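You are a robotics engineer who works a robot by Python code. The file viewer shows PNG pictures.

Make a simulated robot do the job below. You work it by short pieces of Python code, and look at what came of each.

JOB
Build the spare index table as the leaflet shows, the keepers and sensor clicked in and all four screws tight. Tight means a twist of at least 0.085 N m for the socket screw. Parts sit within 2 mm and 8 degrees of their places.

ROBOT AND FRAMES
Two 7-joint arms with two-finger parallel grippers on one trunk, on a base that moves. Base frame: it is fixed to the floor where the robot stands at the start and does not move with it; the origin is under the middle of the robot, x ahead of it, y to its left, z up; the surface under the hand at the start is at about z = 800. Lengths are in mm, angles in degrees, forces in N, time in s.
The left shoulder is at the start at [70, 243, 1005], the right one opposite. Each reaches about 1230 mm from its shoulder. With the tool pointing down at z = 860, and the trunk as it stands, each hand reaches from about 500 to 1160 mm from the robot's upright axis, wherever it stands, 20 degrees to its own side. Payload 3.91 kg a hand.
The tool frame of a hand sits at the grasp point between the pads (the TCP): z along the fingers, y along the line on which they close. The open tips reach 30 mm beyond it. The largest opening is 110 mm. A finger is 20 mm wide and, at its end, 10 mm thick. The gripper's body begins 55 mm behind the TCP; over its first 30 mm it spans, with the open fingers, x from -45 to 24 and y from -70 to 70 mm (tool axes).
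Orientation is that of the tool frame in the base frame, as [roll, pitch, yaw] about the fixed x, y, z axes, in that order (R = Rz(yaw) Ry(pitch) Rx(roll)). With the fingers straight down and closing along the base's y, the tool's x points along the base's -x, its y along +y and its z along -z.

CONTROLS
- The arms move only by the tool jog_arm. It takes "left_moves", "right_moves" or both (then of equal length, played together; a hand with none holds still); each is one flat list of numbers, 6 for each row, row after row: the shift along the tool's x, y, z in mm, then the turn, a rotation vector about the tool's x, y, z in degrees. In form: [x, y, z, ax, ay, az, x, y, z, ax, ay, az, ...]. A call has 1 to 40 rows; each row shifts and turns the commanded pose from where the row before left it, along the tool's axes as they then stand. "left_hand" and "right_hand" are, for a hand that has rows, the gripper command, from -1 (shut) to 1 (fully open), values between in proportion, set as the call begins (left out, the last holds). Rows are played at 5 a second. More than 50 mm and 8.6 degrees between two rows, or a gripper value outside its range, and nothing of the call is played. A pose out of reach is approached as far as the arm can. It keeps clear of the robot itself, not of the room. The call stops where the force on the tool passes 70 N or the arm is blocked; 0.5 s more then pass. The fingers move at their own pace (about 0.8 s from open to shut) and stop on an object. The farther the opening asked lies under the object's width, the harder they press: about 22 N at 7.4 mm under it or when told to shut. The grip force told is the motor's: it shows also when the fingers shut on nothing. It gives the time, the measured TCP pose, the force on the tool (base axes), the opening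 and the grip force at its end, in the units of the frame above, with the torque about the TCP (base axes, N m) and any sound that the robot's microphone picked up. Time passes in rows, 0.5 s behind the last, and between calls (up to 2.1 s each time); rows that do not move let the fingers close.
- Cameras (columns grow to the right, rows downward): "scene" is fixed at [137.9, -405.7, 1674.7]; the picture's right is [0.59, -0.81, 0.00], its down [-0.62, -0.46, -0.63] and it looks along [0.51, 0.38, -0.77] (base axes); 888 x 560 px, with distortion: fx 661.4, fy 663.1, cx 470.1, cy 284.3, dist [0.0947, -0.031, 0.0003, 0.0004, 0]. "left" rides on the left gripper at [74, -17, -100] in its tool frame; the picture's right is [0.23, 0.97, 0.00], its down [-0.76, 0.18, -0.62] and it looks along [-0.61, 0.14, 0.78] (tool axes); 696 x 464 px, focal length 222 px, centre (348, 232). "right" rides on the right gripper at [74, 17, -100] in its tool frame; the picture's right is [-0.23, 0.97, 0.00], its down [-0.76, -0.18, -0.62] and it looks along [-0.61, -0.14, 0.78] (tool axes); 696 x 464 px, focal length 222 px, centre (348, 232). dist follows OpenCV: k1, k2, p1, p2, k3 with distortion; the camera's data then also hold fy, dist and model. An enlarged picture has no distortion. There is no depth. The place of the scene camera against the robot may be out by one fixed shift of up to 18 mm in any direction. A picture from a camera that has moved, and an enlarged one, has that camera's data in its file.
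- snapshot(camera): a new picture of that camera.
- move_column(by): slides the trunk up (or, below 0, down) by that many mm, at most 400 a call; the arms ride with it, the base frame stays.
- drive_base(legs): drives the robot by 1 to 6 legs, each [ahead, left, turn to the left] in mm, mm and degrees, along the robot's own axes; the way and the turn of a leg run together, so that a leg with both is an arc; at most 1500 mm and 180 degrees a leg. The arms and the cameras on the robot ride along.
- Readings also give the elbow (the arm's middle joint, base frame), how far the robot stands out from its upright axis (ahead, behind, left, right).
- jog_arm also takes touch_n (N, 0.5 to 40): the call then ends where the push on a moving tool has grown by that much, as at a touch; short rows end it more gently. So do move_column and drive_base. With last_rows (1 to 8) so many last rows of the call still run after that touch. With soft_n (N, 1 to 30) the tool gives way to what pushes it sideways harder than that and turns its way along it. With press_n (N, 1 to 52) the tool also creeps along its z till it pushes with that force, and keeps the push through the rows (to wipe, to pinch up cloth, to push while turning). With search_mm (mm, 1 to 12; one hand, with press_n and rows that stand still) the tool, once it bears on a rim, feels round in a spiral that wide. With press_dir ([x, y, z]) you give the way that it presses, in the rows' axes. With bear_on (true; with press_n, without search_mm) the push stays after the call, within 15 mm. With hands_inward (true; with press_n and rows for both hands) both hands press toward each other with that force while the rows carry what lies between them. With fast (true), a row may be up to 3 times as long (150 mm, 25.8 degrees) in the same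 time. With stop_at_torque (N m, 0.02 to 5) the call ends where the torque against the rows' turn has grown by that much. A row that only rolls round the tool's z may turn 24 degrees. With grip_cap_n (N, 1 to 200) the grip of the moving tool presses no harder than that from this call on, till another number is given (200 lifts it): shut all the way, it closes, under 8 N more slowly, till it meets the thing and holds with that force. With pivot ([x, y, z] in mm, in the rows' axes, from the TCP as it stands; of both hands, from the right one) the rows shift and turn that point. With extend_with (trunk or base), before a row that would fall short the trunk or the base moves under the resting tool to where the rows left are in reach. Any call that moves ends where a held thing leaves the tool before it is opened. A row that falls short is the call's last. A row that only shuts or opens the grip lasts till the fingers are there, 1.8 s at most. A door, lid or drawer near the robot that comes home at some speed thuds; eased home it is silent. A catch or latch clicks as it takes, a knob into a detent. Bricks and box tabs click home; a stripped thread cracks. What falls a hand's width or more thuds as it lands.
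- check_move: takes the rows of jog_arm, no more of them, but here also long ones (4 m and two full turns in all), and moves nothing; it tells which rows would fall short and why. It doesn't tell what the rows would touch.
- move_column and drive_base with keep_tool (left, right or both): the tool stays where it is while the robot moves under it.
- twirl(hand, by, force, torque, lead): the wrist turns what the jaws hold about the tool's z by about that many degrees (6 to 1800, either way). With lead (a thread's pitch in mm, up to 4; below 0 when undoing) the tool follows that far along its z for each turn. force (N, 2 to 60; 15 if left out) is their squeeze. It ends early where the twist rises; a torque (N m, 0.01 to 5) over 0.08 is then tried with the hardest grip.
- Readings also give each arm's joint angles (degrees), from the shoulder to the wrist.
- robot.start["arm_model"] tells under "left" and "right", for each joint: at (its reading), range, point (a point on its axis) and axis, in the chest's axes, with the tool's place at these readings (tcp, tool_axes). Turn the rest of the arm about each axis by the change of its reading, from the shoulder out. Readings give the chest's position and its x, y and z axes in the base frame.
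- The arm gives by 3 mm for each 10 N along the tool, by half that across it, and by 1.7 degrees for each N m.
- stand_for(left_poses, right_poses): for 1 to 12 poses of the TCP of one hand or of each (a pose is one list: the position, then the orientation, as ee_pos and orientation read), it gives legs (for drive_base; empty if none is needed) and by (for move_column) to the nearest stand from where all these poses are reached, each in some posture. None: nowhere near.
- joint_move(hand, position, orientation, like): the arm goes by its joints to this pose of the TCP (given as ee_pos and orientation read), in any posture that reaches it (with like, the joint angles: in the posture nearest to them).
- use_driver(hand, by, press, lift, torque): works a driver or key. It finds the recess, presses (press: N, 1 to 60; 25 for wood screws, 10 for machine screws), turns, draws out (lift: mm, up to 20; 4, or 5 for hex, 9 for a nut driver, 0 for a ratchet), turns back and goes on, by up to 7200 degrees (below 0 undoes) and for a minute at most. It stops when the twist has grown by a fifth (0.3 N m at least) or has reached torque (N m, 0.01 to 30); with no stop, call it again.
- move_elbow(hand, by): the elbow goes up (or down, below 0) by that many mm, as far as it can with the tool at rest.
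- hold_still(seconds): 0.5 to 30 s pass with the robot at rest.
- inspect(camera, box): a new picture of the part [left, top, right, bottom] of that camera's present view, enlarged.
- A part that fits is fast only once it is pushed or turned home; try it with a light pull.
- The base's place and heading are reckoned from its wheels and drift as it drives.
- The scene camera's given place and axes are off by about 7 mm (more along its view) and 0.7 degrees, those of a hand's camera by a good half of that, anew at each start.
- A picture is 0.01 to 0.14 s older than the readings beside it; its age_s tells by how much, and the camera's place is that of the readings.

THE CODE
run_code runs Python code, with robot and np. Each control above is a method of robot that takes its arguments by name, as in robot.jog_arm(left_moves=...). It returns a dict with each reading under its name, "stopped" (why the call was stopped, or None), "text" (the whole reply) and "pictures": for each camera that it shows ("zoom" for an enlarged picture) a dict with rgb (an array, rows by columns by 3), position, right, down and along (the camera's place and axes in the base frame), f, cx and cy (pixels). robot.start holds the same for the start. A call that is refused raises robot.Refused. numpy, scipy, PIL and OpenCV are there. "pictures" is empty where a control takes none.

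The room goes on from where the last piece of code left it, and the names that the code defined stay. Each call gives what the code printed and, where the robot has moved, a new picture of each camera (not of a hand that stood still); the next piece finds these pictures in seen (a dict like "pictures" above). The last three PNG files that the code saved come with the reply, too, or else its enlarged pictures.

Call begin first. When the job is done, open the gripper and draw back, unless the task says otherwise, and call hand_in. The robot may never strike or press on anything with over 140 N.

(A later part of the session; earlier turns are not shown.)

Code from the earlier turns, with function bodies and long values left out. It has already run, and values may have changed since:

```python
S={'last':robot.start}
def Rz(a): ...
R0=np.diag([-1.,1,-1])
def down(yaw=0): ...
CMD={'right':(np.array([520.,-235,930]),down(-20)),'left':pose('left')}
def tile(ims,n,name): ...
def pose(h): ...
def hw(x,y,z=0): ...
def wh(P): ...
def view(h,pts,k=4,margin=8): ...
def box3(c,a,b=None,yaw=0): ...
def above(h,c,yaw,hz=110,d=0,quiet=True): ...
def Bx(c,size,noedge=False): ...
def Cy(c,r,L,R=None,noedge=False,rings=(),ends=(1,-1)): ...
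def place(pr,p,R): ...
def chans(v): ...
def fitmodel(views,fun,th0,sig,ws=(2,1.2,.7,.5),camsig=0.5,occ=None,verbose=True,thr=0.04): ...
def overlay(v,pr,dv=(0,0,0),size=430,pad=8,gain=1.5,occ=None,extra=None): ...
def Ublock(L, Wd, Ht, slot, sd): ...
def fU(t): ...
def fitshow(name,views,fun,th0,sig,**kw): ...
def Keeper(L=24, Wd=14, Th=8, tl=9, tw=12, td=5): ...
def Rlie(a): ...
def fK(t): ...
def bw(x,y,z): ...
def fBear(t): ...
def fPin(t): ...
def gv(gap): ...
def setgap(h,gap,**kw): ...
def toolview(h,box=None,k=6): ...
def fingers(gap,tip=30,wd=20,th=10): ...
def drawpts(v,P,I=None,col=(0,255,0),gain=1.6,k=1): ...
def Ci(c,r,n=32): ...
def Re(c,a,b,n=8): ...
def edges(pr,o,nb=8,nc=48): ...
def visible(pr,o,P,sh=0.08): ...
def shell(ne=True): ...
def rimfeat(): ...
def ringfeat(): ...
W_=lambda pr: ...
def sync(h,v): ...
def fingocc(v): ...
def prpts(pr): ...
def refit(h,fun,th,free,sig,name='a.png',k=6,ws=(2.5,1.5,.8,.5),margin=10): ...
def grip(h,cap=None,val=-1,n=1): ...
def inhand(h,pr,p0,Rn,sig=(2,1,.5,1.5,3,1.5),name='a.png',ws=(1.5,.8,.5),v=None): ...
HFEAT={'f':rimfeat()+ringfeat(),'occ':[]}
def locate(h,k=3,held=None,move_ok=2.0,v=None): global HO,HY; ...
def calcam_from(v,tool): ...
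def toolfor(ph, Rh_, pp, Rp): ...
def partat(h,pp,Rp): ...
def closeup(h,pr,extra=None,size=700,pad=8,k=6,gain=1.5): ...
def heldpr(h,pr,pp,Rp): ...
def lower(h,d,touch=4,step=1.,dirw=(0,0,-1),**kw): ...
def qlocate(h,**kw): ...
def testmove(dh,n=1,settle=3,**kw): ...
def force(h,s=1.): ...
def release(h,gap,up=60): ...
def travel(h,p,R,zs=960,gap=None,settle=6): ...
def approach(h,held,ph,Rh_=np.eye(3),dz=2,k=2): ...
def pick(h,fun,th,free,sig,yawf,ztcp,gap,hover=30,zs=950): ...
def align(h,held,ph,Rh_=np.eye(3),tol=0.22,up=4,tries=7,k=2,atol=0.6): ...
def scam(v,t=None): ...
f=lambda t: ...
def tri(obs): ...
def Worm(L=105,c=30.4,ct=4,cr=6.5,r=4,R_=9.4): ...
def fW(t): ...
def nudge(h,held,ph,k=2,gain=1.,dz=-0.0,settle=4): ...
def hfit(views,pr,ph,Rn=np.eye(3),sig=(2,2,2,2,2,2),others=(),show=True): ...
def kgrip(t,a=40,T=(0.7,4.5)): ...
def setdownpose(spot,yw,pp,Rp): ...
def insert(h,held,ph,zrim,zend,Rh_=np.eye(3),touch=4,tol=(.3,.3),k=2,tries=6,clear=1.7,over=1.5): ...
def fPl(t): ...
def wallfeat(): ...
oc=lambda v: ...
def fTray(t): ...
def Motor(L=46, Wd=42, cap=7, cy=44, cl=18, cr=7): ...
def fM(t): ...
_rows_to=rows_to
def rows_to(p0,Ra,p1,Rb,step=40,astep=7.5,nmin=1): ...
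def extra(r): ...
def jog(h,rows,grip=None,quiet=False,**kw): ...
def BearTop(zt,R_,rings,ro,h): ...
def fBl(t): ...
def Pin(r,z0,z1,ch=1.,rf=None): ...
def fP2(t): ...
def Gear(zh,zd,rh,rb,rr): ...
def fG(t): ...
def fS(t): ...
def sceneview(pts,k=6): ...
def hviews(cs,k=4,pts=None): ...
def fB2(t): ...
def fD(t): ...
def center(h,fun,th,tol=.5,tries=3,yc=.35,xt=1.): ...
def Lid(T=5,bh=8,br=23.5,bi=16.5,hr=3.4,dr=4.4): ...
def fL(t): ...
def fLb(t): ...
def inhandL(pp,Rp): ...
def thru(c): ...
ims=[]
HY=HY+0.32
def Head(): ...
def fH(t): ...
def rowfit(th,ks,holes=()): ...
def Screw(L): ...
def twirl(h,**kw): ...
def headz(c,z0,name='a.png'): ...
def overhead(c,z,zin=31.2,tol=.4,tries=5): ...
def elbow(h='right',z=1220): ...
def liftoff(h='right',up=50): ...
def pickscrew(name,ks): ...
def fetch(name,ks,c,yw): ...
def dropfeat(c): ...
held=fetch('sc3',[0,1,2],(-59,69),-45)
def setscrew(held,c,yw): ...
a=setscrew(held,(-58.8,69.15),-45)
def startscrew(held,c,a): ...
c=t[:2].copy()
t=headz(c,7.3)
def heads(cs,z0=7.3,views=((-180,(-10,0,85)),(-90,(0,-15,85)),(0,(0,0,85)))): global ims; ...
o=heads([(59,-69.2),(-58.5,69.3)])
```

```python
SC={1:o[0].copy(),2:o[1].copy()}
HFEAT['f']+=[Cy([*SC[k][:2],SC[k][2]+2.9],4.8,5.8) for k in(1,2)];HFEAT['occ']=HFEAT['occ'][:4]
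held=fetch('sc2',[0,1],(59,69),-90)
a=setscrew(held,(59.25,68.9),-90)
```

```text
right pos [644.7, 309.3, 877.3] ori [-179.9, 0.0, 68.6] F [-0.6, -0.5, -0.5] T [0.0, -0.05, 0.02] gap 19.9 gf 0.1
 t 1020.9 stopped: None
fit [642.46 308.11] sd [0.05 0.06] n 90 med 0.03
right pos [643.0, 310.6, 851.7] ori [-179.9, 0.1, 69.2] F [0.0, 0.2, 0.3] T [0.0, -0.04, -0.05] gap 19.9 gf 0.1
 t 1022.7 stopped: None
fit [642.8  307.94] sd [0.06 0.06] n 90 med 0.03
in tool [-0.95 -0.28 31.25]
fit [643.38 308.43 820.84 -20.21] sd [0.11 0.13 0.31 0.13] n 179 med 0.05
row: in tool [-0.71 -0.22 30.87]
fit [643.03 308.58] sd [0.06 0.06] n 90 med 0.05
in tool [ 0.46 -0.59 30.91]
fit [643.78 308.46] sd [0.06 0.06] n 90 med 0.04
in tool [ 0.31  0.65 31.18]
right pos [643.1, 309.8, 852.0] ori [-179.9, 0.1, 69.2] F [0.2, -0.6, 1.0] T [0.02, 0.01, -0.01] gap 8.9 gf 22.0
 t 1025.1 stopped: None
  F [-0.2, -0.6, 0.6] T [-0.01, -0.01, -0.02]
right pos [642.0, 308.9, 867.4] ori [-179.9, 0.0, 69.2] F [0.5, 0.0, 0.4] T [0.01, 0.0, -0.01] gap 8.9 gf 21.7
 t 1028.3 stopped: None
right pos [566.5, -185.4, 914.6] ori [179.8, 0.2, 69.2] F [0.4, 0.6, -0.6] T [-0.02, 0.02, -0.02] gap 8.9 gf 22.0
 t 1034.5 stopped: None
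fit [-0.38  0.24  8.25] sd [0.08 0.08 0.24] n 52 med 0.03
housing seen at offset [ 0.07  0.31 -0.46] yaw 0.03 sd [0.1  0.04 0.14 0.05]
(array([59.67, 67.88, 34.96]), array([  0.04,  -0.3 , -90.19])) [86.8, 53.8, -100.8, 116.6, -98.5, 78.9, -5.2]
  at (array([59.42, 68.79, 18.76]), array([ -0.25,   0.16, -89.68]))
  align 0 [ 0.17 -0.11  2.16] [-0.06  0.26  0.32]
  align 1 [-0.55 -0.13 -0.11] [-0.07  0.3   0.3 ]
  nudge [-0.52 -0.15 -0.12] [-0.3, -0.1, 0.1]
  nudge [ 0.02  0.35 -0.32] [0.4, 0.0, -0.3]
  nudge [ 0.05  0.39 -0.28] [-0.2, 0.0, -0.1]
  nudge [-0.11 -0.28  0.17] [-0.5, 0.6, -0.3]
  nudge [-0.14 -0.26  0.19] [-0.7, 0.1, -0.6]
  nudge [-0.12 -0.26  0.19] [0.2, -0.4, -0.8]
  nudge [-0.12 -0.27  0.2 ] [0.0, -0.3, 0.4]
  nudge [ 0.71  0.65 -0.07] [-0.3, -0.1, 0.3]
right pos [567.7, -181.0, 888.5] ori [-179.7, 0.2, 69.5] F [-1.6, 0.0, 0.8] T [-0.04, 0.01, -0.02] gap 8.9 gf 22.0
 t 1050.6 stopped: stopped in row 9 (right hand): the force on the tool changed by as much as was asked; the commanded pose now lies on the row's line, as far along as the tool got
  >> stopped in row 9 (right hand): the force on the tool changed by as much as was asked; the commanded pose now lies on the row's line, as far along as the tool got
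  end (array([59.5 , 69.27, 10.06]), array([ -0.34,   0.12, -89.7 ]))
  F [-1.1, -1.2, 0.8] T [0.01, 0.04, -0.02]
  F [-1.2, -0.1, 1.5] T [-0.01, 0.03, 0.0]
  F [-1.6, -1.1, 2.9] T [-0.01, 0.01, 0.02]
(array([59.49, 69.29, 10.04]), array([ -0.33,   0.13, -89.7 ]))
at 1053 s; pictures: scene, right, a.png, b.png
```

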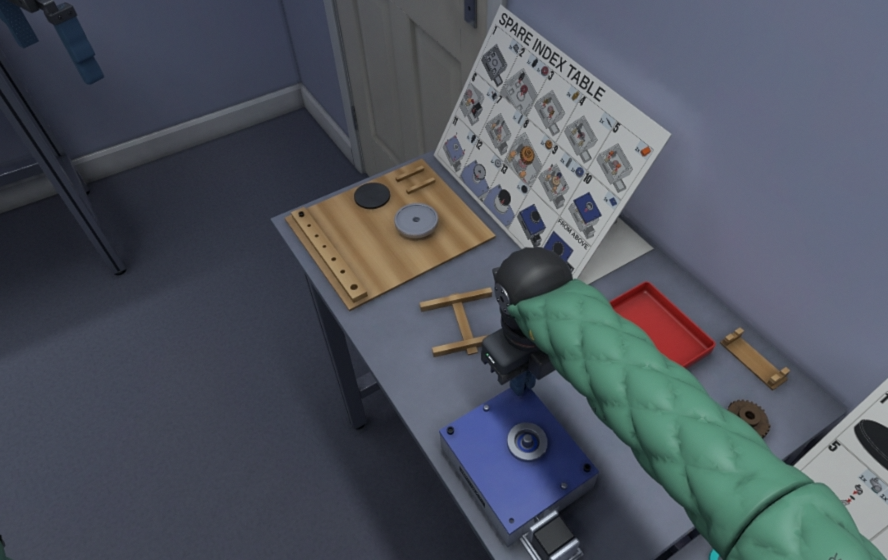

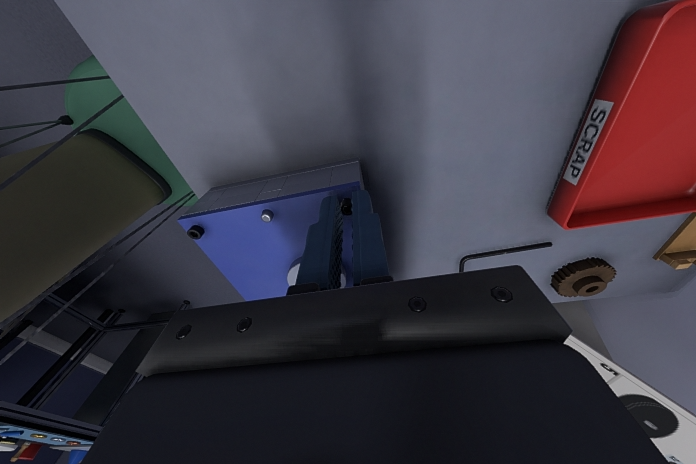

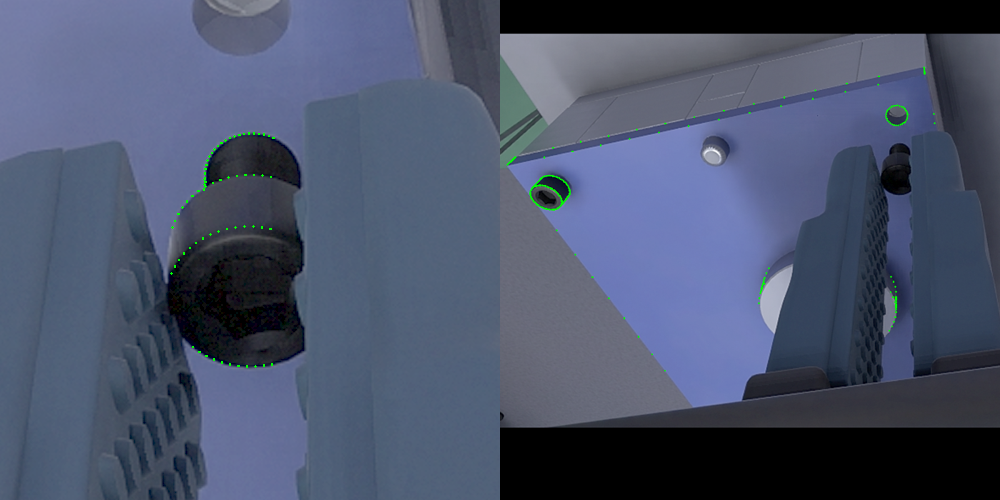

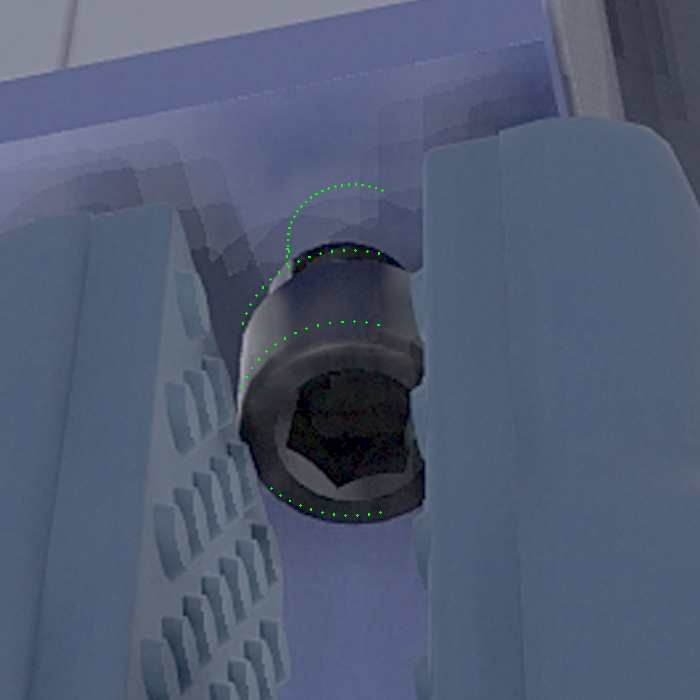

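```python
t=startscrew(held,(59.45,68.9),a)
c=t[:2].copy();overhead(c,min(t[2],10.2),zin=31.2)
r=twirl('right',by=900,force=15,lead=1.0)
t=headz(c,7.5,name='b.png')
liftoff();elbow();HFEAT['f']=[a for a in HFEAT['f'] if not(a['k']=='o' and np.hypot(*(a['c'][:2]-(59,69)))<1)]
o=heads([(59.45,68.9)],7.5,views=((-180,(-10,10,85)),(-90,(10,-5,85))));SC[3]=o[0].copy()
```

```text
F [-1.1, -0.2, 3.1] T [-0.02, 0.06, 0.02]
right pos [568.1, -184.4, 889.9] ori [-179.9, 0.2, -2.4] F [-2.3, -0.4, 3.7] T [0.05, 0.07, 0.02] gap 8.9 gf 22.1
 t 1055.8 stopped: None
fit [59.62 68.72  9.83] sd [0.12 0.09 0.25] n 90 med 0.05
head in tool [-1.22  0.93 30.16] tool [59.79 70.22 39.99]
  nudge [ 0.51 -0.75 -0.38] [0.5, 0.0, 0.3]
  nudge [-0.07 -0.04  0.14] [0.2, 0.5, 0.7]
right pos [567.5, -183.8, 886.6] ori [-180.0, 0.5, 28.2] F [-0.6, 0.1, 0.0] T [-0.03, -0.03, 0.0] gap 14.9 gf 0.0
 t 1113.7 stopped: None
  >> fingers rolled: 900.0 | strokes: 7
[56.2, 51.2, -65.9, 115.5, -110.0, 95.9, 30.8]
fit [59.64 68.67  7.18] sd [0.12 0.09 0.25] n 78 med 0.06
head in tool [ 0.29  0.33 31.33] tool [59.35 68.88 38.51]
elbow [309.1, -606.1, 1223.9] [88.8, 53.9, -100.7, 116.9, -96.2, 80.1, 35.6]
fit [59.46 68.71  7.15 -0.01  0.   -0.  ] sd [0.05 0.06 0.21 0.1  0.1  0.01] n 162 med 0.06
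at 1124 s; pictures: scene, right, b.png, a.png
```

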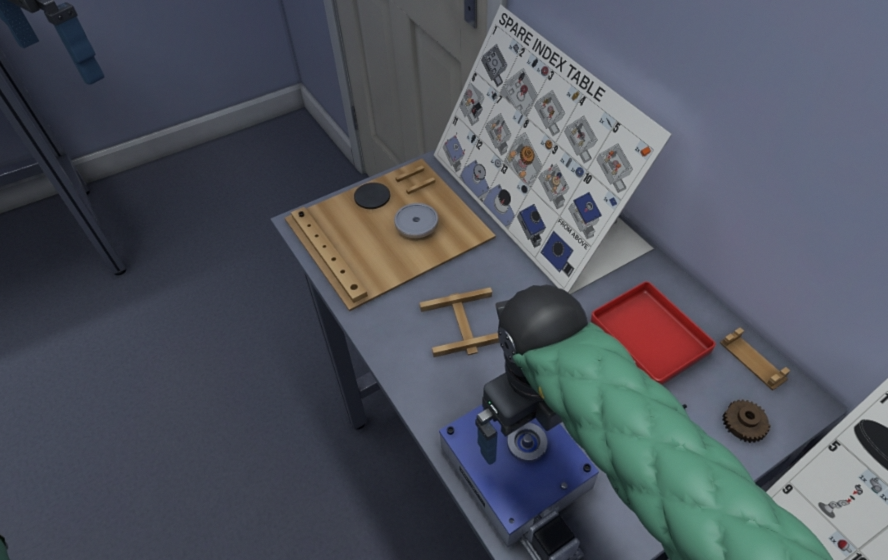

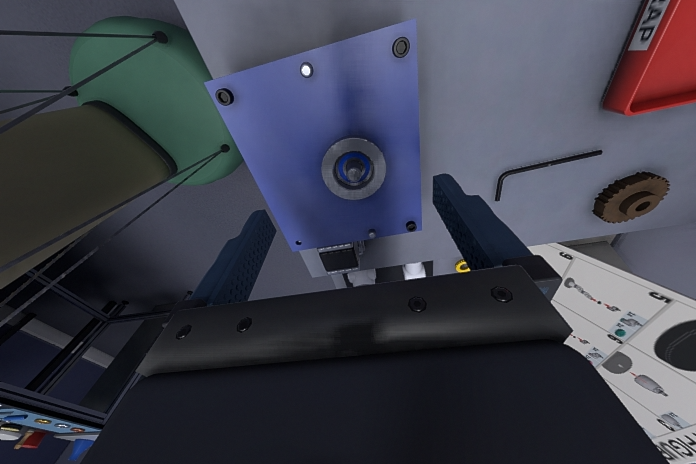

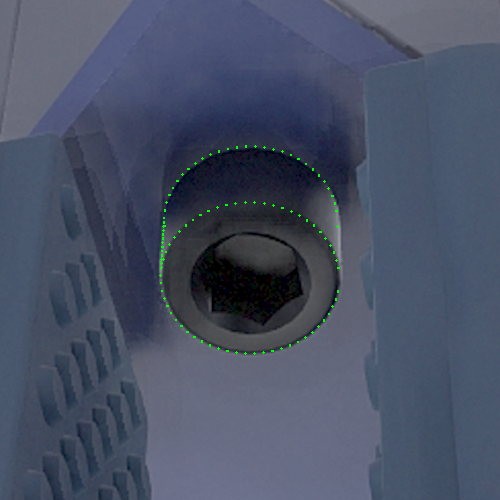

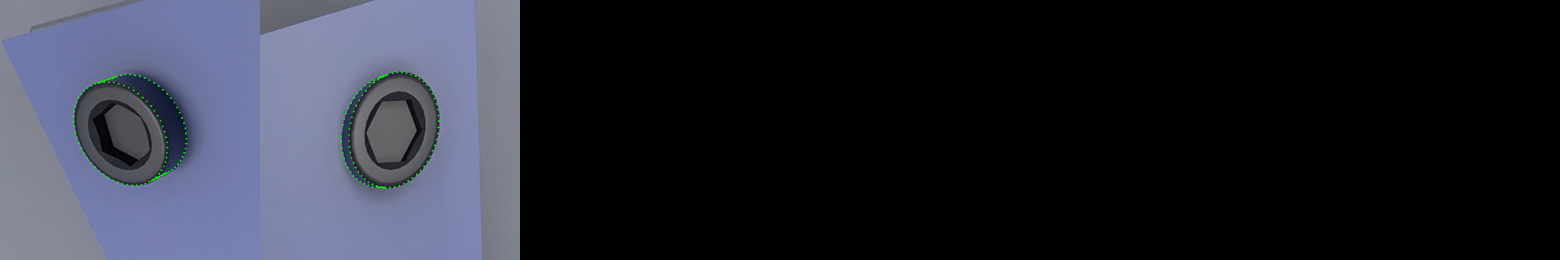

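```python
import inspect as _i
print(SC)
print(pose('right'))
```

```text
{1: array([ 58.78, -69.1 ,   7.19]), 2: array([-58.49,  69.33,   7.53]), 3: array([59.46, 68.71,  7.15])}
(array([ 495.73, -237.56,  933.02]), array([[ 0.36,  0.93, -0.  ],
       [ 0.93, -0.36,  0.  ],
       [ 0.  , -0.  , -1.  ]]))
at 1124 s; pictures: none, as the robot has not moved
```

```python
print(len(HFEAT['f']))
HFEAT['f']+=[Cy([*SC[3][:2],SC[3][2]+2.9],4.8,5.8)]
held=fetch('sc1',[0],(-59,-69),0)
```

```text
5
right pos [654.2, 337.6, 875.0] ori [179.9, 0.1, 69.0] F [-0.6, 0.3, 0.5] T [-0.01, -0.02, 0.04] gap 20.2 gf 0.1
 t 1131.2 stopped: None
fit [653.16 336.22] sd [0.06 0.06] n 90 med 0.06
right pos [652.6, 337.4, 849.2] ori [179.8, 0.1, 69.3] F [-0.2, 0.6, -0.3] T [-0.01, 0.01, 0.03] gap 20.2 gf 0.0
 t 1132.8 stopped: None
fit [653.59 335.54] sd [0.06 0.06] n 89 med 0.04
in tool [-0.2   0.53 30.48]
right pos [652.9, 337.9, 849.4] ori [179.8, 0.1, 69.3] F [-0.5, -0.1, -0.3] T [0.01, 0.0, -0.01] gap 8.8 gf 22.0
 t 1133.4 stopped: None
  F [1.1, -0.3, -0.5] T [0.0, -0.01, 0.0]
right pos [653.1, 337.3, 866.8] ori [180.0, 0.1, 69.1] F [0.3, -0.6, 0.1] T [-0.01, 0.03, 0.02] gap 8.8 gf 22.0
 t 1136.6 stopped: None
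right pos [404.6, -268.8, 912.8] ori [-179.9, 0.0, 158.6] F [0.8, -0.9, -0.4] T [0.03, -0.01, -0.01] gap 8.8 gf 21.6
 t 1144.4 stopped: None
fit [-0.5   0.15  8.44] sd [0.09 0.09 0.26] n 51 med 0.03
housing seen at offset [0.52 0.38 0.1 ] yaw -0.07 sd [0.07 0.04 0.09 0.04]
(array([-62.36, -68.44,  34.18]), array([-0.2 ,  0.01, -0.6 ])) [90.4, 72.2, -107.1, 136.2, -102.5, 78.4, -93.4]
at 1144 s; pictures: scene, right, a.png
```

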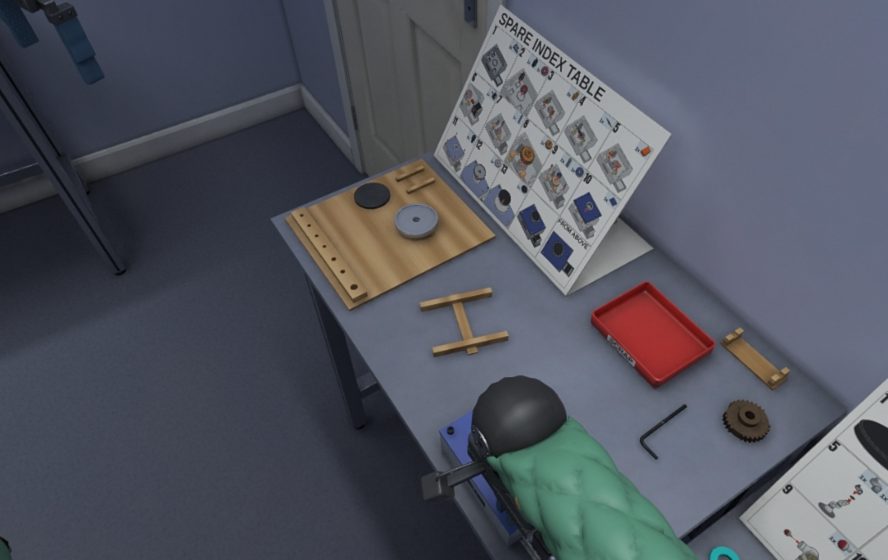

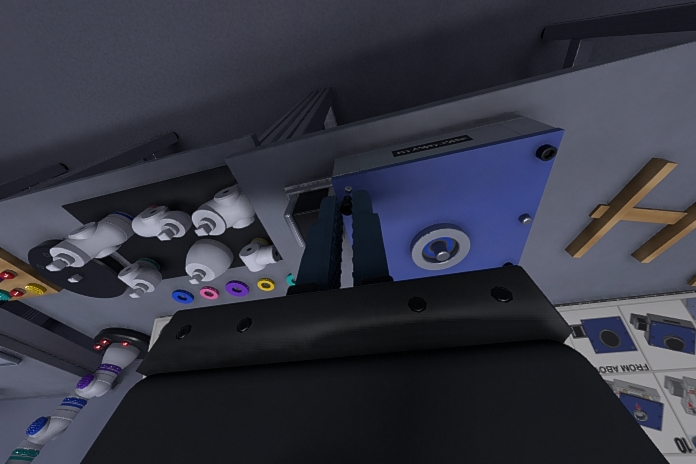

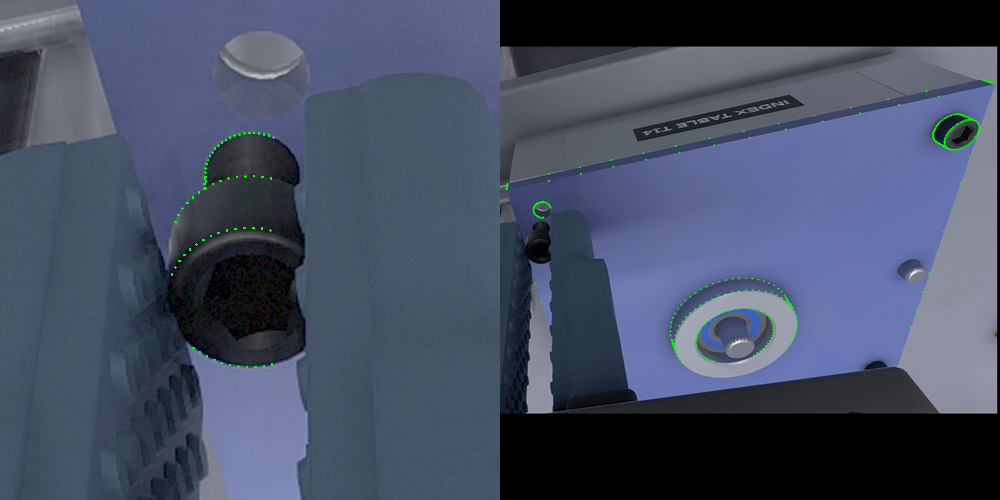

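```python
c=(-59.1,-68.8);a=setscrew(held,c,0)
```

```text
at (array([-59.27, -69.53,  18.03]), array([ 0.2 , -0.09, -0.05]))
  align 0 [-0.17 -0.73  1.43] [ 0.2  -0.09 -0.05]
  align 1 [0.03 0.71 0.51] [ 0.22 -0.06 -0.03]
  nudge [0.3  0.15 0.39] [0.2, 0.3, 0.1]
  nudge [-0.15  0.15  0.1 ] [0.8, -0.1, -0.5]
right pos [407.4, -269.9, 888.5] ori [179.8, 0.2, 159.2] F [1.5, -1.1, 1.3] T [-0.01, -0.06, -0.02] gap 8.7 gf 23.1
 t 1152.9 stopped: stopped in row 9 (right hand): the force on the tool changed by as much as was asked; the commanded pose now lies on the row's line, as far along as the tool got
  >> stopped in row 9 (right hand): the force on the tool changed by as much as was asked; the commanded pose now lies on the row's line, as far along as the tool got
  end (array([-59.79, -68.67,  10.18]), array([ 0.17, -0.12, -0.2 ]))
  F [0.2, 1.9, 1.3] T [0.01, -0.01, 0.0]
  F [-0.7, 3.0, 0.0] T [0.01, 0.01, -0.05]
  F [-0.5, 2.7, 2.9] T [0.08, 0.02, -0.03]
(array([-59.7 , -68.7 ,  10.04]), array([0.3 , 0.06, 0.23]))
at 1155 s; pictures: scene, right, b.png
```

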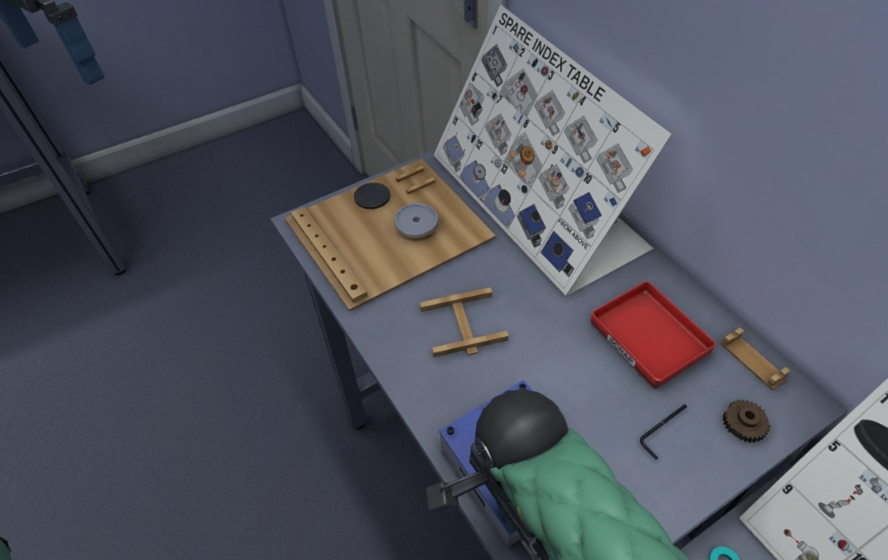

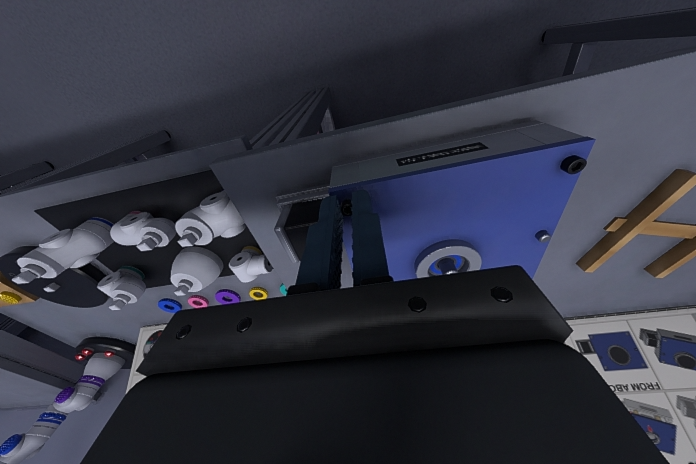

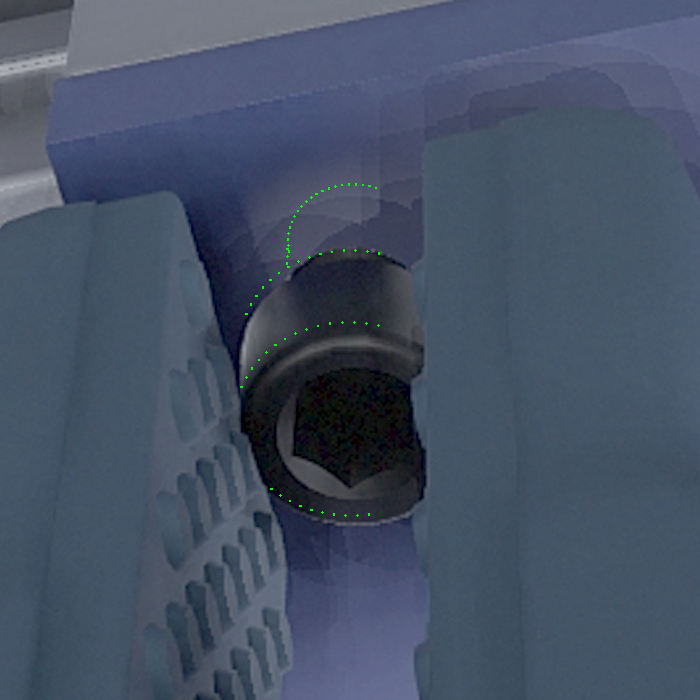

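```python
t=startscrew(held,c,a);print(t)
```

```text
F [-1.2, 1.8, 3.6] T [0.07, 0.03, -0.01]
right pos [407.3, -269.2, 889.3] ori [179.9, -0.5, 87.5] F [-1.8, 1.3, 3.1] T [0.02, 0.06, -0.01] gap 8.9 gf 21.8
 t 1158.0 stopped: None
fit [-59.02 -68.71   9.62] sd [0.1  0.12 0.25] n 90 med 0.06
head in tool [-0.53 -0.17 29.47] tool [-59.35 -68.38  39.09]
[-59.02 -68.71   9.62]
at 1161 s; pictures: scene, right, 1759_zoom.png, 1760_zoom.png, 1761_zoom.png
```

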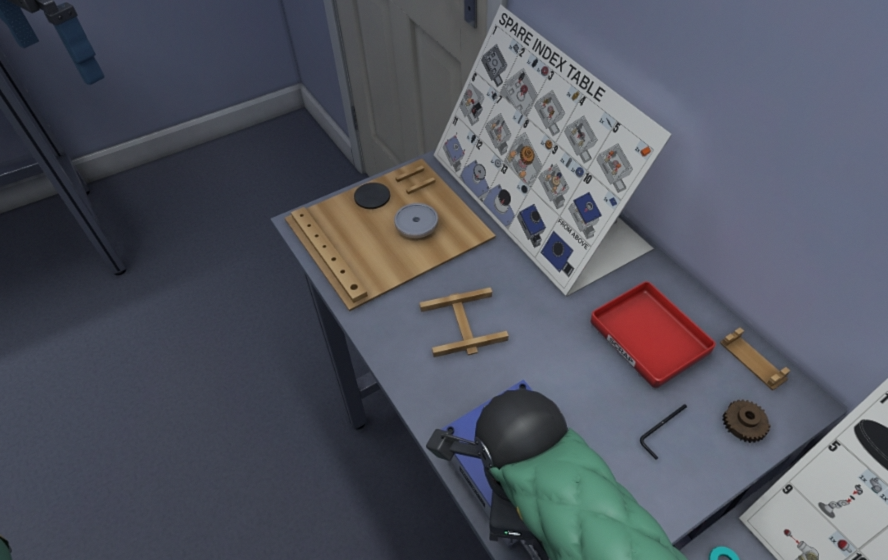

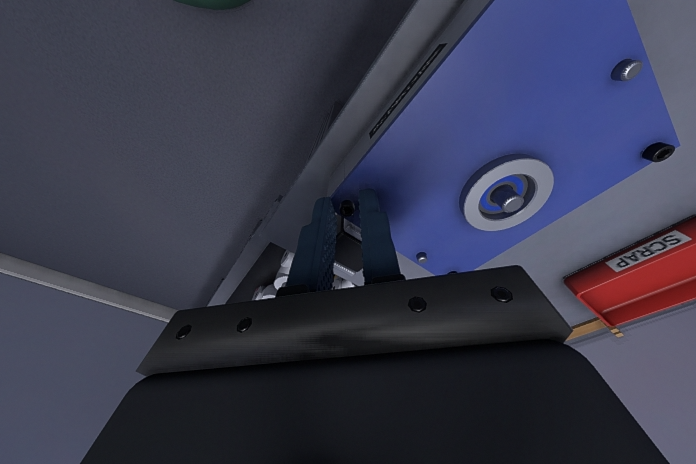

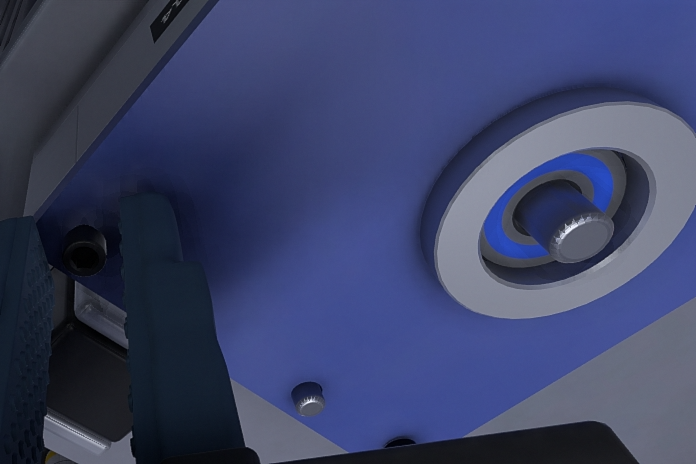

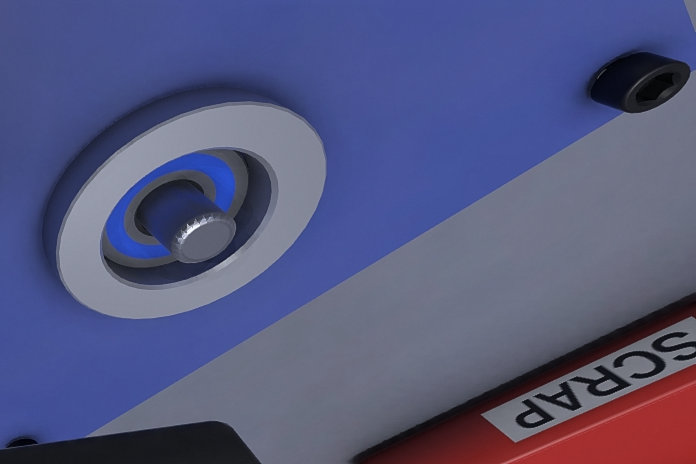

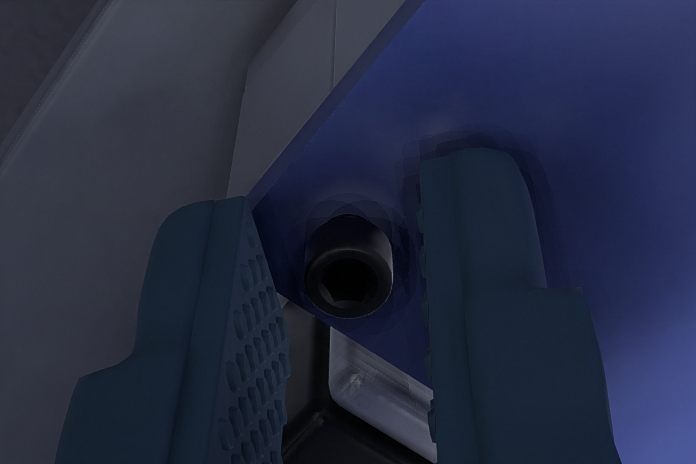

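```python
overhead(t[:2],min(t[2],10.2),zin=31.2)
r=twirl('right',by=900,force=15,lead=1.0);print(r['text'][-600:])
t=headz(c,7.3,name='a.png');print(t)
```

```text
nudge [0.13 0.18 0.27] [-0.4, 0.5, 0.5]
right pos [405.6, -270.7, 888.5] ori [-179.2, -0.3, -61.9] F [0.0, 0.1, 0.0] T [0.0, 0.01, 0.01] gap 16.8 gf 0.1
 t 1206.8 stopped: None
  >> fingers rolled: 900.0 | strokes: 6
[32.3, 66.8, -44.9, 135.4, -112.0, 96.1, 120.6]
, -270.7, 888.5]
right_orientation: [-179.2, -0.3, -61.9]
right_contact_force: [0.0, 0.1, 0.0]
right_mean force: [0.18, -0.16, -0.38]
right_ft_torque: [0.0, 0.01, 0.01]
right_finger_gap: 16.8
right_grasp_force: 0.1
right_joint angles: [32.3, 66.8, -44.9, 135.4, -112.0, 96.1, 120.6]
right_elbow: [111.9, -679.7, 1038.5]
trunk travel left (down, up): [-670.0, 270.0]
robot x, y, heading: [-107.8, 53.7, 0.1]
stands out: [608.0, 270.0, 820.0, 822.0]
chest position: [-101.4, 50.0, 1222.9]
chest axes: [[1.0, 0.0016, -0.0066], [-0.0016, 1.0, 0.0], [0.0066, 0.0001, 1.0]]
fingers rolled: 900.0
strokes: 6
fit [-59.11 -68.8    7.71] sd [0.09 0.12 0.26] n 89 med 0.05
head in tool [ 0.07  0.08 33.39] tool [-59.58 -68.84  41.1 ]
[-59.11 -68.8    7.71]
at 1207 s; pictures: scene, right, a.png
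```

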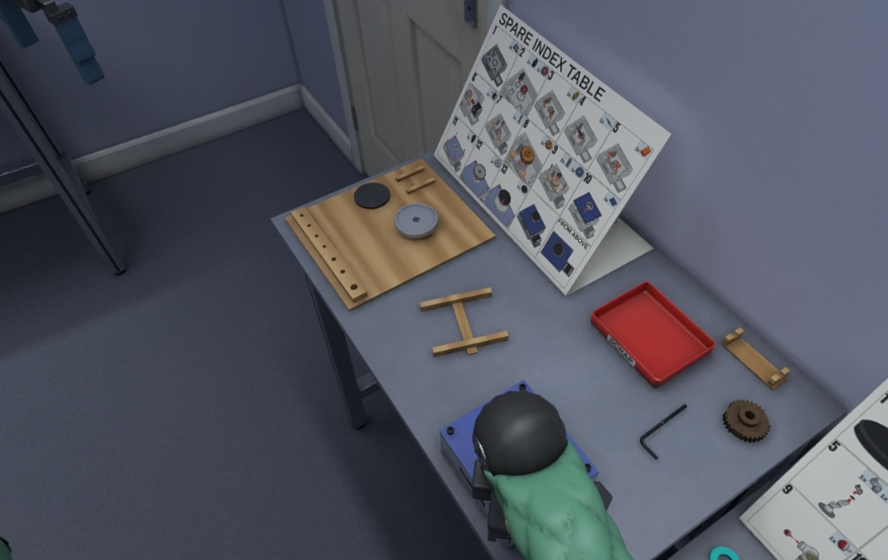

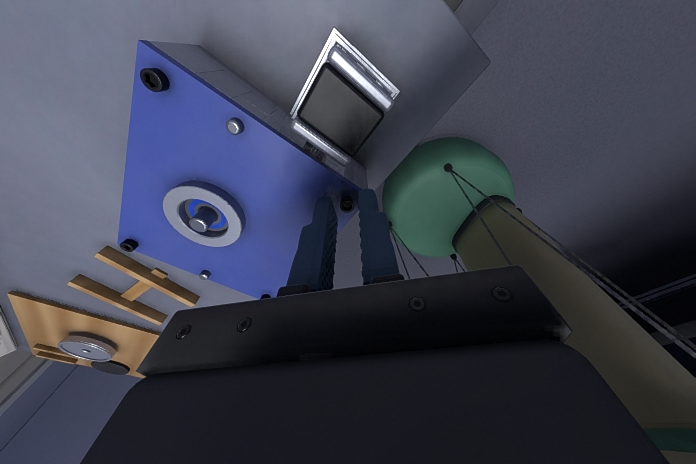

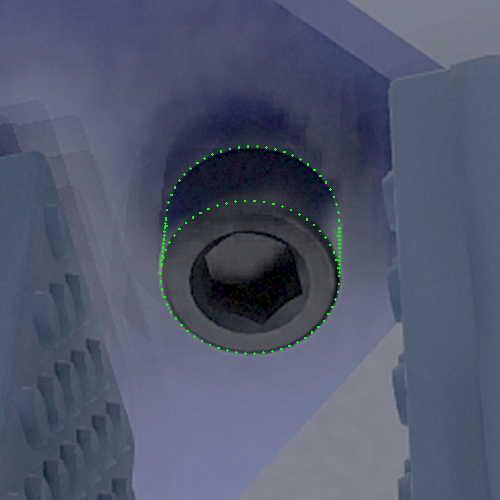

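View /workdir/runs/start0/leaf.png

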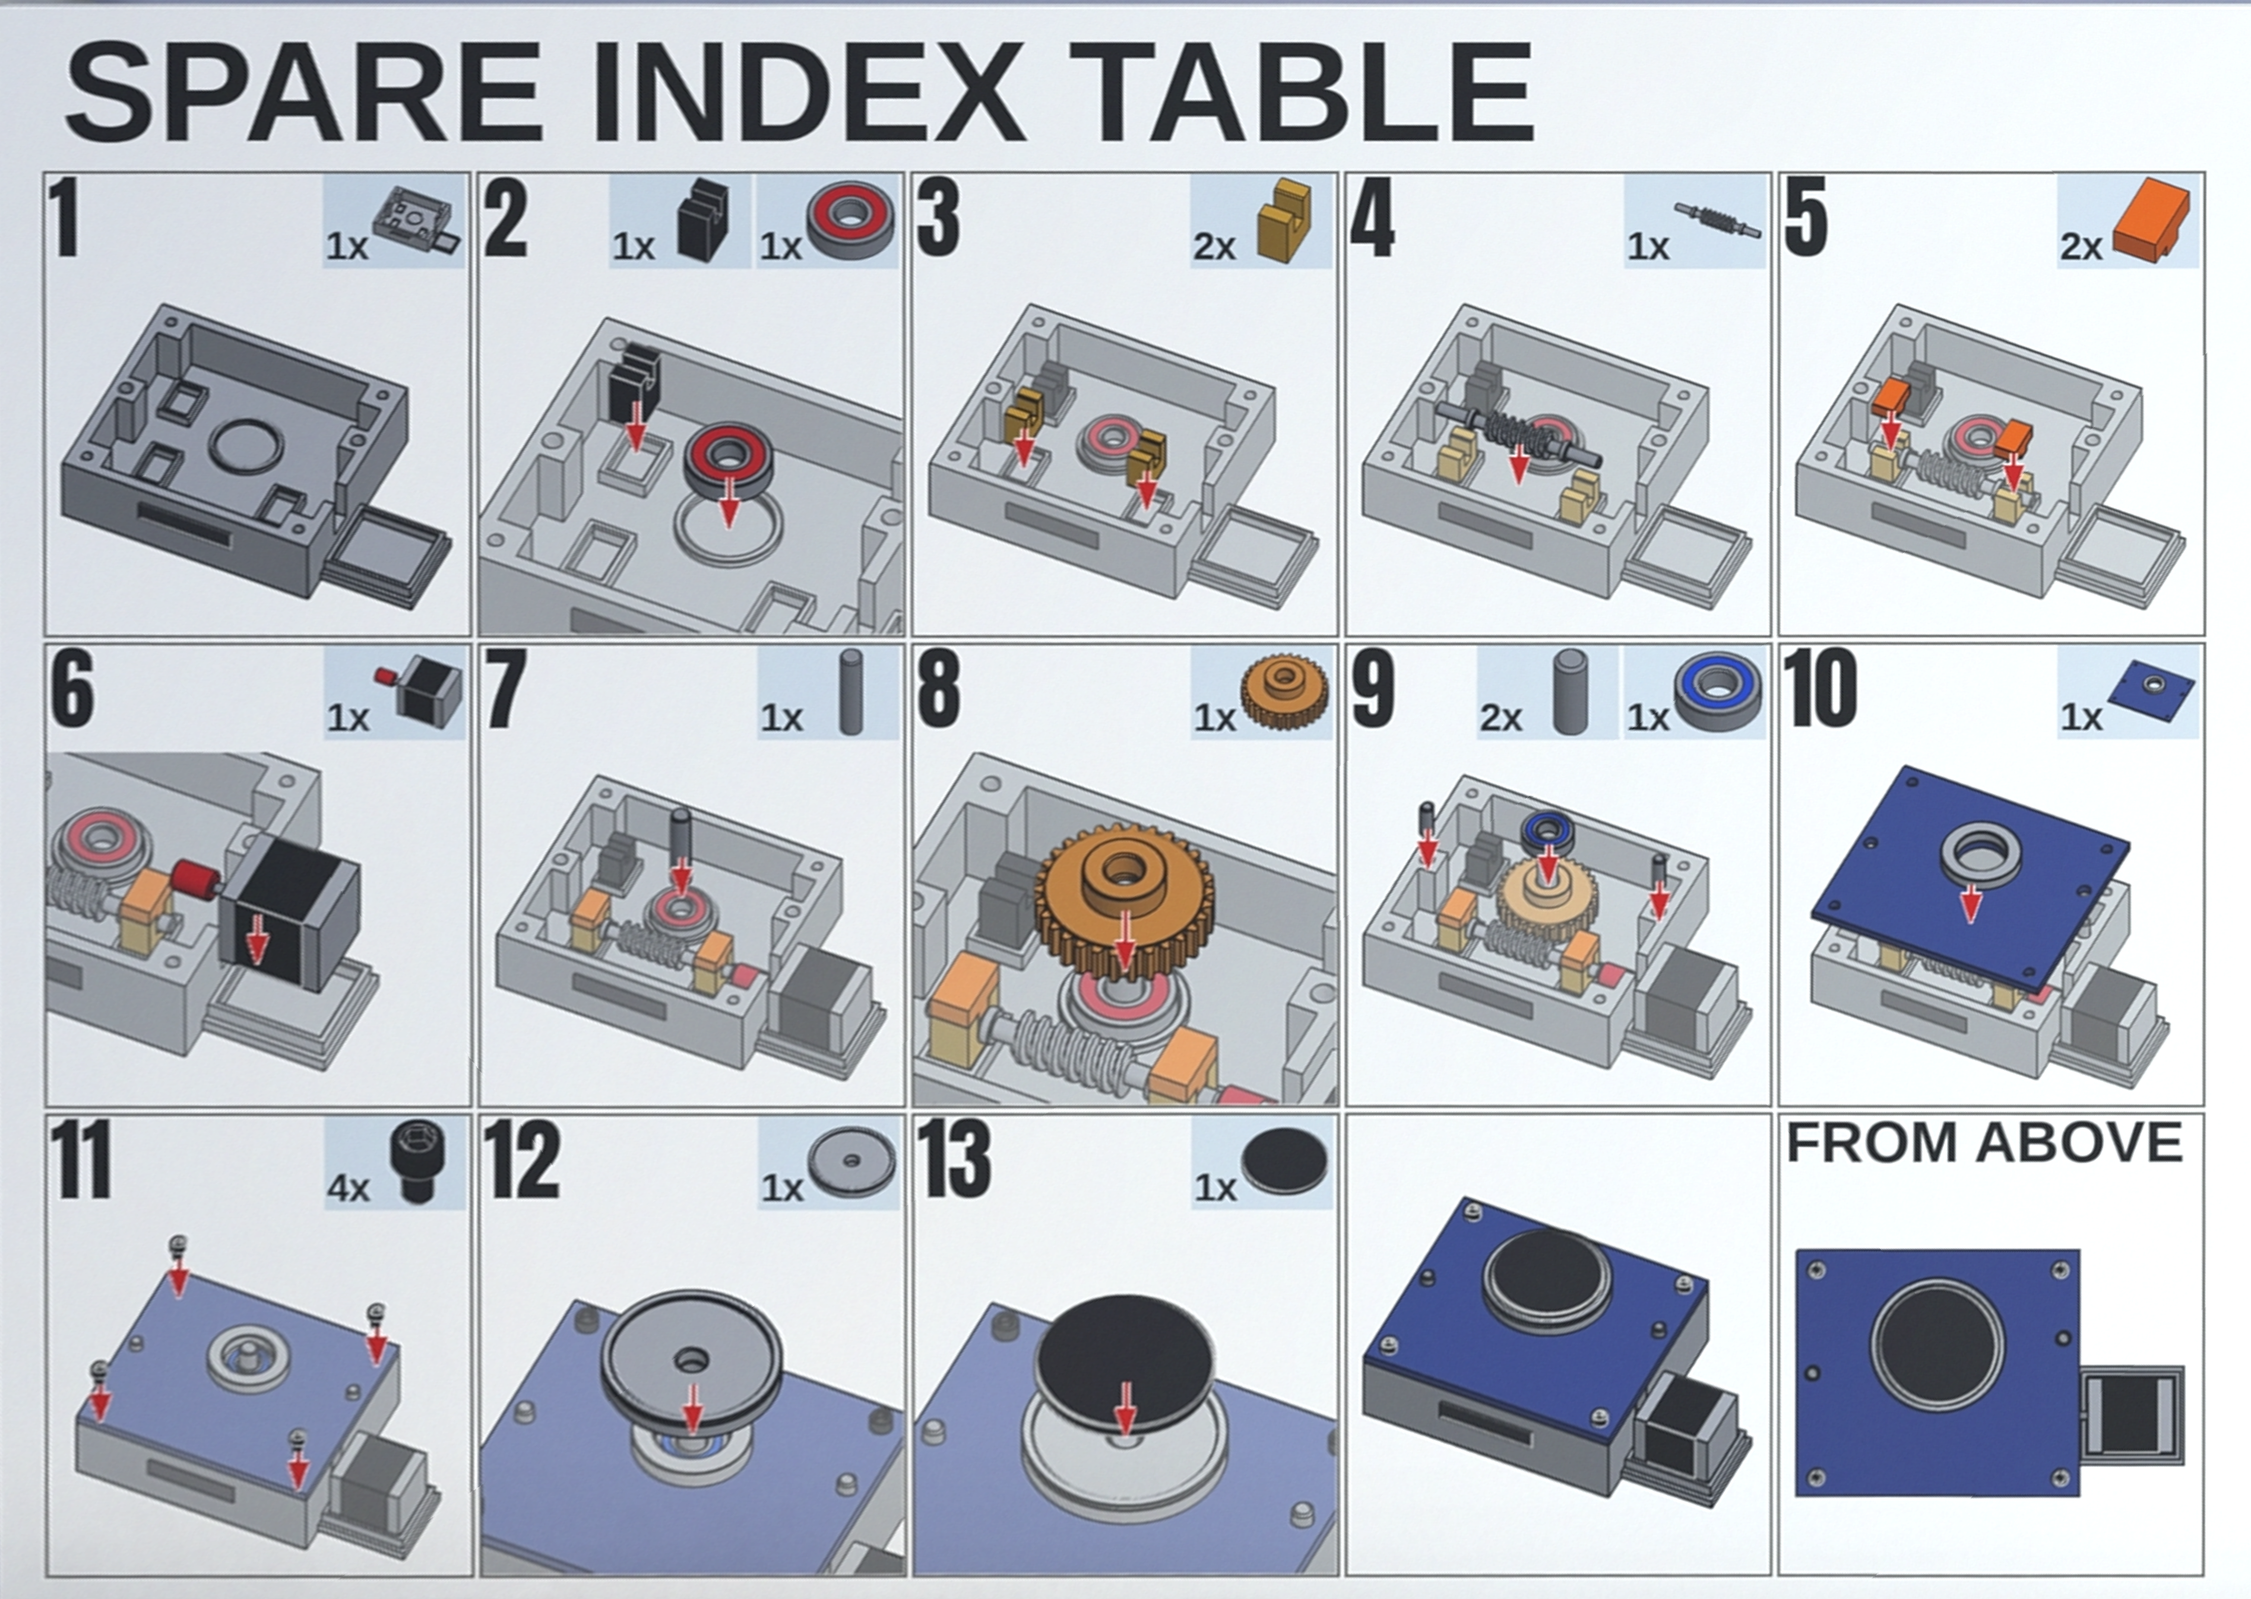

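```python
SC[0]=np.array(t[:3]);liftoff();elbow()
def onhead(i,yw=-90,zin=30.8):
    c=SC[i]
    travel('right',hw(c[0],c[1],62),down(HY+yw),zs=930,gap=18)
    locate('right')
    held=(Head(),np.array([0,.25,zin]),R0)
    p,R=toolfor(held[1],held[2],[c[0],c[1],c[2]+8],Rz(yw)) if 0 else (None,None)
    return held
```

```text
elbow [146.7, -699.7, 1215.4] [84.9, 73.3, -99.2, 136.7, -102.6, 80.9, 126.4]
at 1212 s; pictures: scene, right
```

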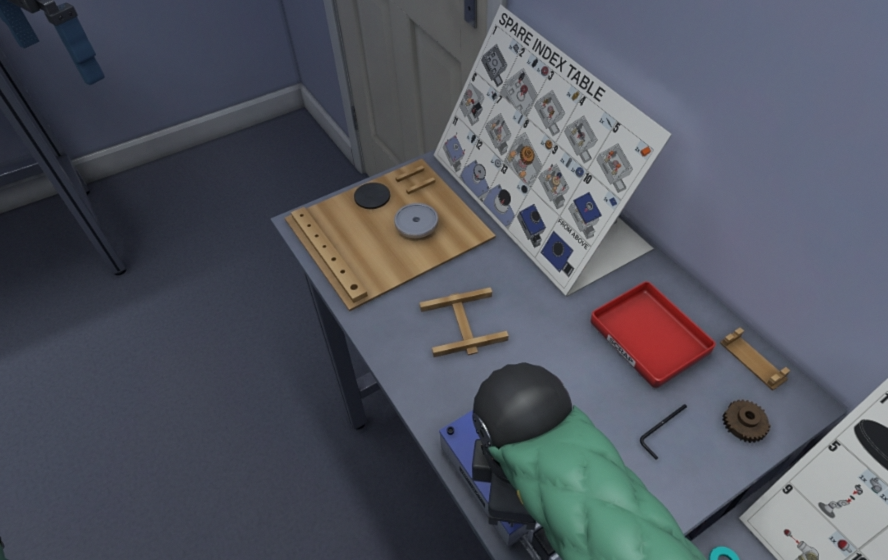

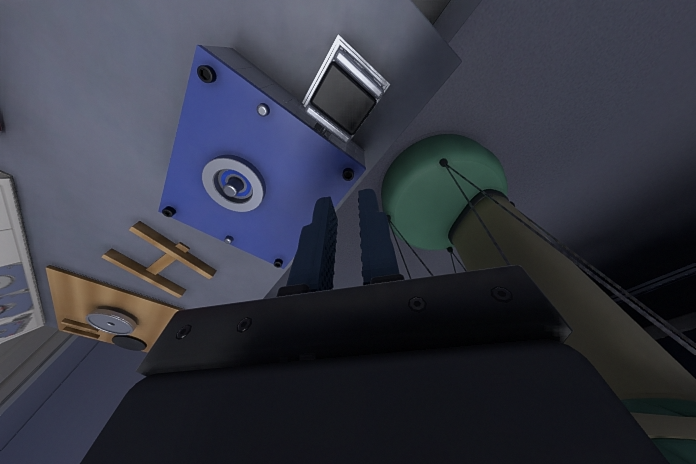

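```python
HFEAT['f']=HFEAT['f'][:5]+[Cy([*SC[3][:2],SC[3][2]+2.9],4.8,5.8)]
for f in HFEAT['f']: print(f if len(str(f))<200 else str(f)[:200])
def onhead(i,yw=-90,ztool=38.3):
    c=SC[i];zin=ztool-c[2]
    travel('right',hw(c[0],c[1],62),down(HY+yw),zs=930,gap=18)
    locate('right')
    held=(Head(),np.array([0,.25,zin]),R0)
    ok=insert('right',held,c[:2],c[2]+5,c[2],Rh_=Rz(yw),tol=(.4,.4),k=3,touch=3.5,over=0,clear=1.5,tries=4)
    overhead(c[:2],c[2],zin=zin)
    return headz(c[:2],c[2])
t=onhead(0);print(t)
```

```text
{'k': 'b', 'c': array([0.  , 0.  , 3.05]), 'R': array([[1., 0., 0.],
       [0., 1., 0.],
       [0., 0., 1.]]), 'h': array([69.9 , 79.9 ,  3.05]), 'ne': False}
{'k': 'c', 'c': array([16. ,  0. , 10.3]), 'R': array([[1., 0., 0.],
       [0., 1., 0.],
       [0., 0., 1.]]), 'r': 25.94, 'h': 4.2, 'ne': False, 'rings': (16.31,), 'ends': (1, -1)}
{'k': 'o', 'c': array([-59. , -69. ,   6.1]), 'R': array([[1., 0., 0.],
       [0., 1., 0.],
       [0., 0., 1.]]), 'r': 3.32, 'n': 32, 'ne': False}
{'k': 'c', 'c': array([ 58.78, -69.1 ,  10.09]), 'R': array([[1., 0., 0.],
       [0., 1., 0.],
       [0., 0., 1.]]), 'r': 4.8, 'h': 2.9, 'ne': False, 'rings': (), 'ends': (1, -1)}
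{'k': 'c', 'c': array([-58.49,  69.33,  10.43]), 'R': array([[1., 0., 0.],
       [0., 1., 0.],
       [0., 0., 1.]]), 'r': 4.8, 'h': 2.9, 'ne': False, 'rings': (), 'ends': (1, -1)}
{'k': 'c', 'c': array([59.46, 68.71, 10.05]), 'R': array([[1., 0., 0.],
       [0., 1., 0.],
       [0., 0., 1.]]), 'r': 4.8, 'h': 2.9, 'ne': False, 'rings': (), 'ends': (1, -1)}
right pos [407.6, -270.3, 910.4] ori [-179.9, -0.2, 69.8] F [0.3, -0.1, 0.1] T [-0.01, 0.0, -0.01] gap 17.9 gf 0.1
 t 1216.7 stopped: None
housing seen at offset [0.16 0.56 0.41] yaw -0.46 sd [0.08 0.09 0.18 0.05]
housing moved -> [ 488.37 -227.97  848.09] -21.1264242612913
  at (array([-58.92, -69.47,  16.6 ]), array([ -0.12,   0.2 , -89.86]))
  align 0 [ 0.2  -0.67  2.39] [0.05 0.2  0.14]
  align 1 [-0.68  0.41  0.21] [0.01 0.23 0.12]
  nudge [-0.29 -0.22 -0.08] [0.3, 0.0, -1.0]
right pos [407.4, -269.7, 885.5] ori [-179.8, 0.0, 69.0] F [0.7, -0.6, 0.5] T [-0.01, -0.03, 0.03] gap 17.9 gf 0.1
 t 1223.1 stopped: None
  end (array([-59.47, -67.66,   7.61]), array([ -0.13,   0.15, -90.19]))
  nudge [ 0.32 -0.05 -0.56] [0.4, 0.1, 0.1]
  nudge [-0.02 -0.6   0.02] [0.2, 0.8, 0.6]
  nudge [-0.16 -0.1   0.2 ] [0.0, -0.3, 0.1]
fit [-58.68 -68.94   8.16] sd [0.06 0.14 0.26] n 89 med 0.07
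head in tool [ 0.71  0.64 30.1 ] tool [-59.21 -69.66  38.27]
[-58.68 -68.94   8.16]
at 1227 s; pictures: scene, right, a.png
```

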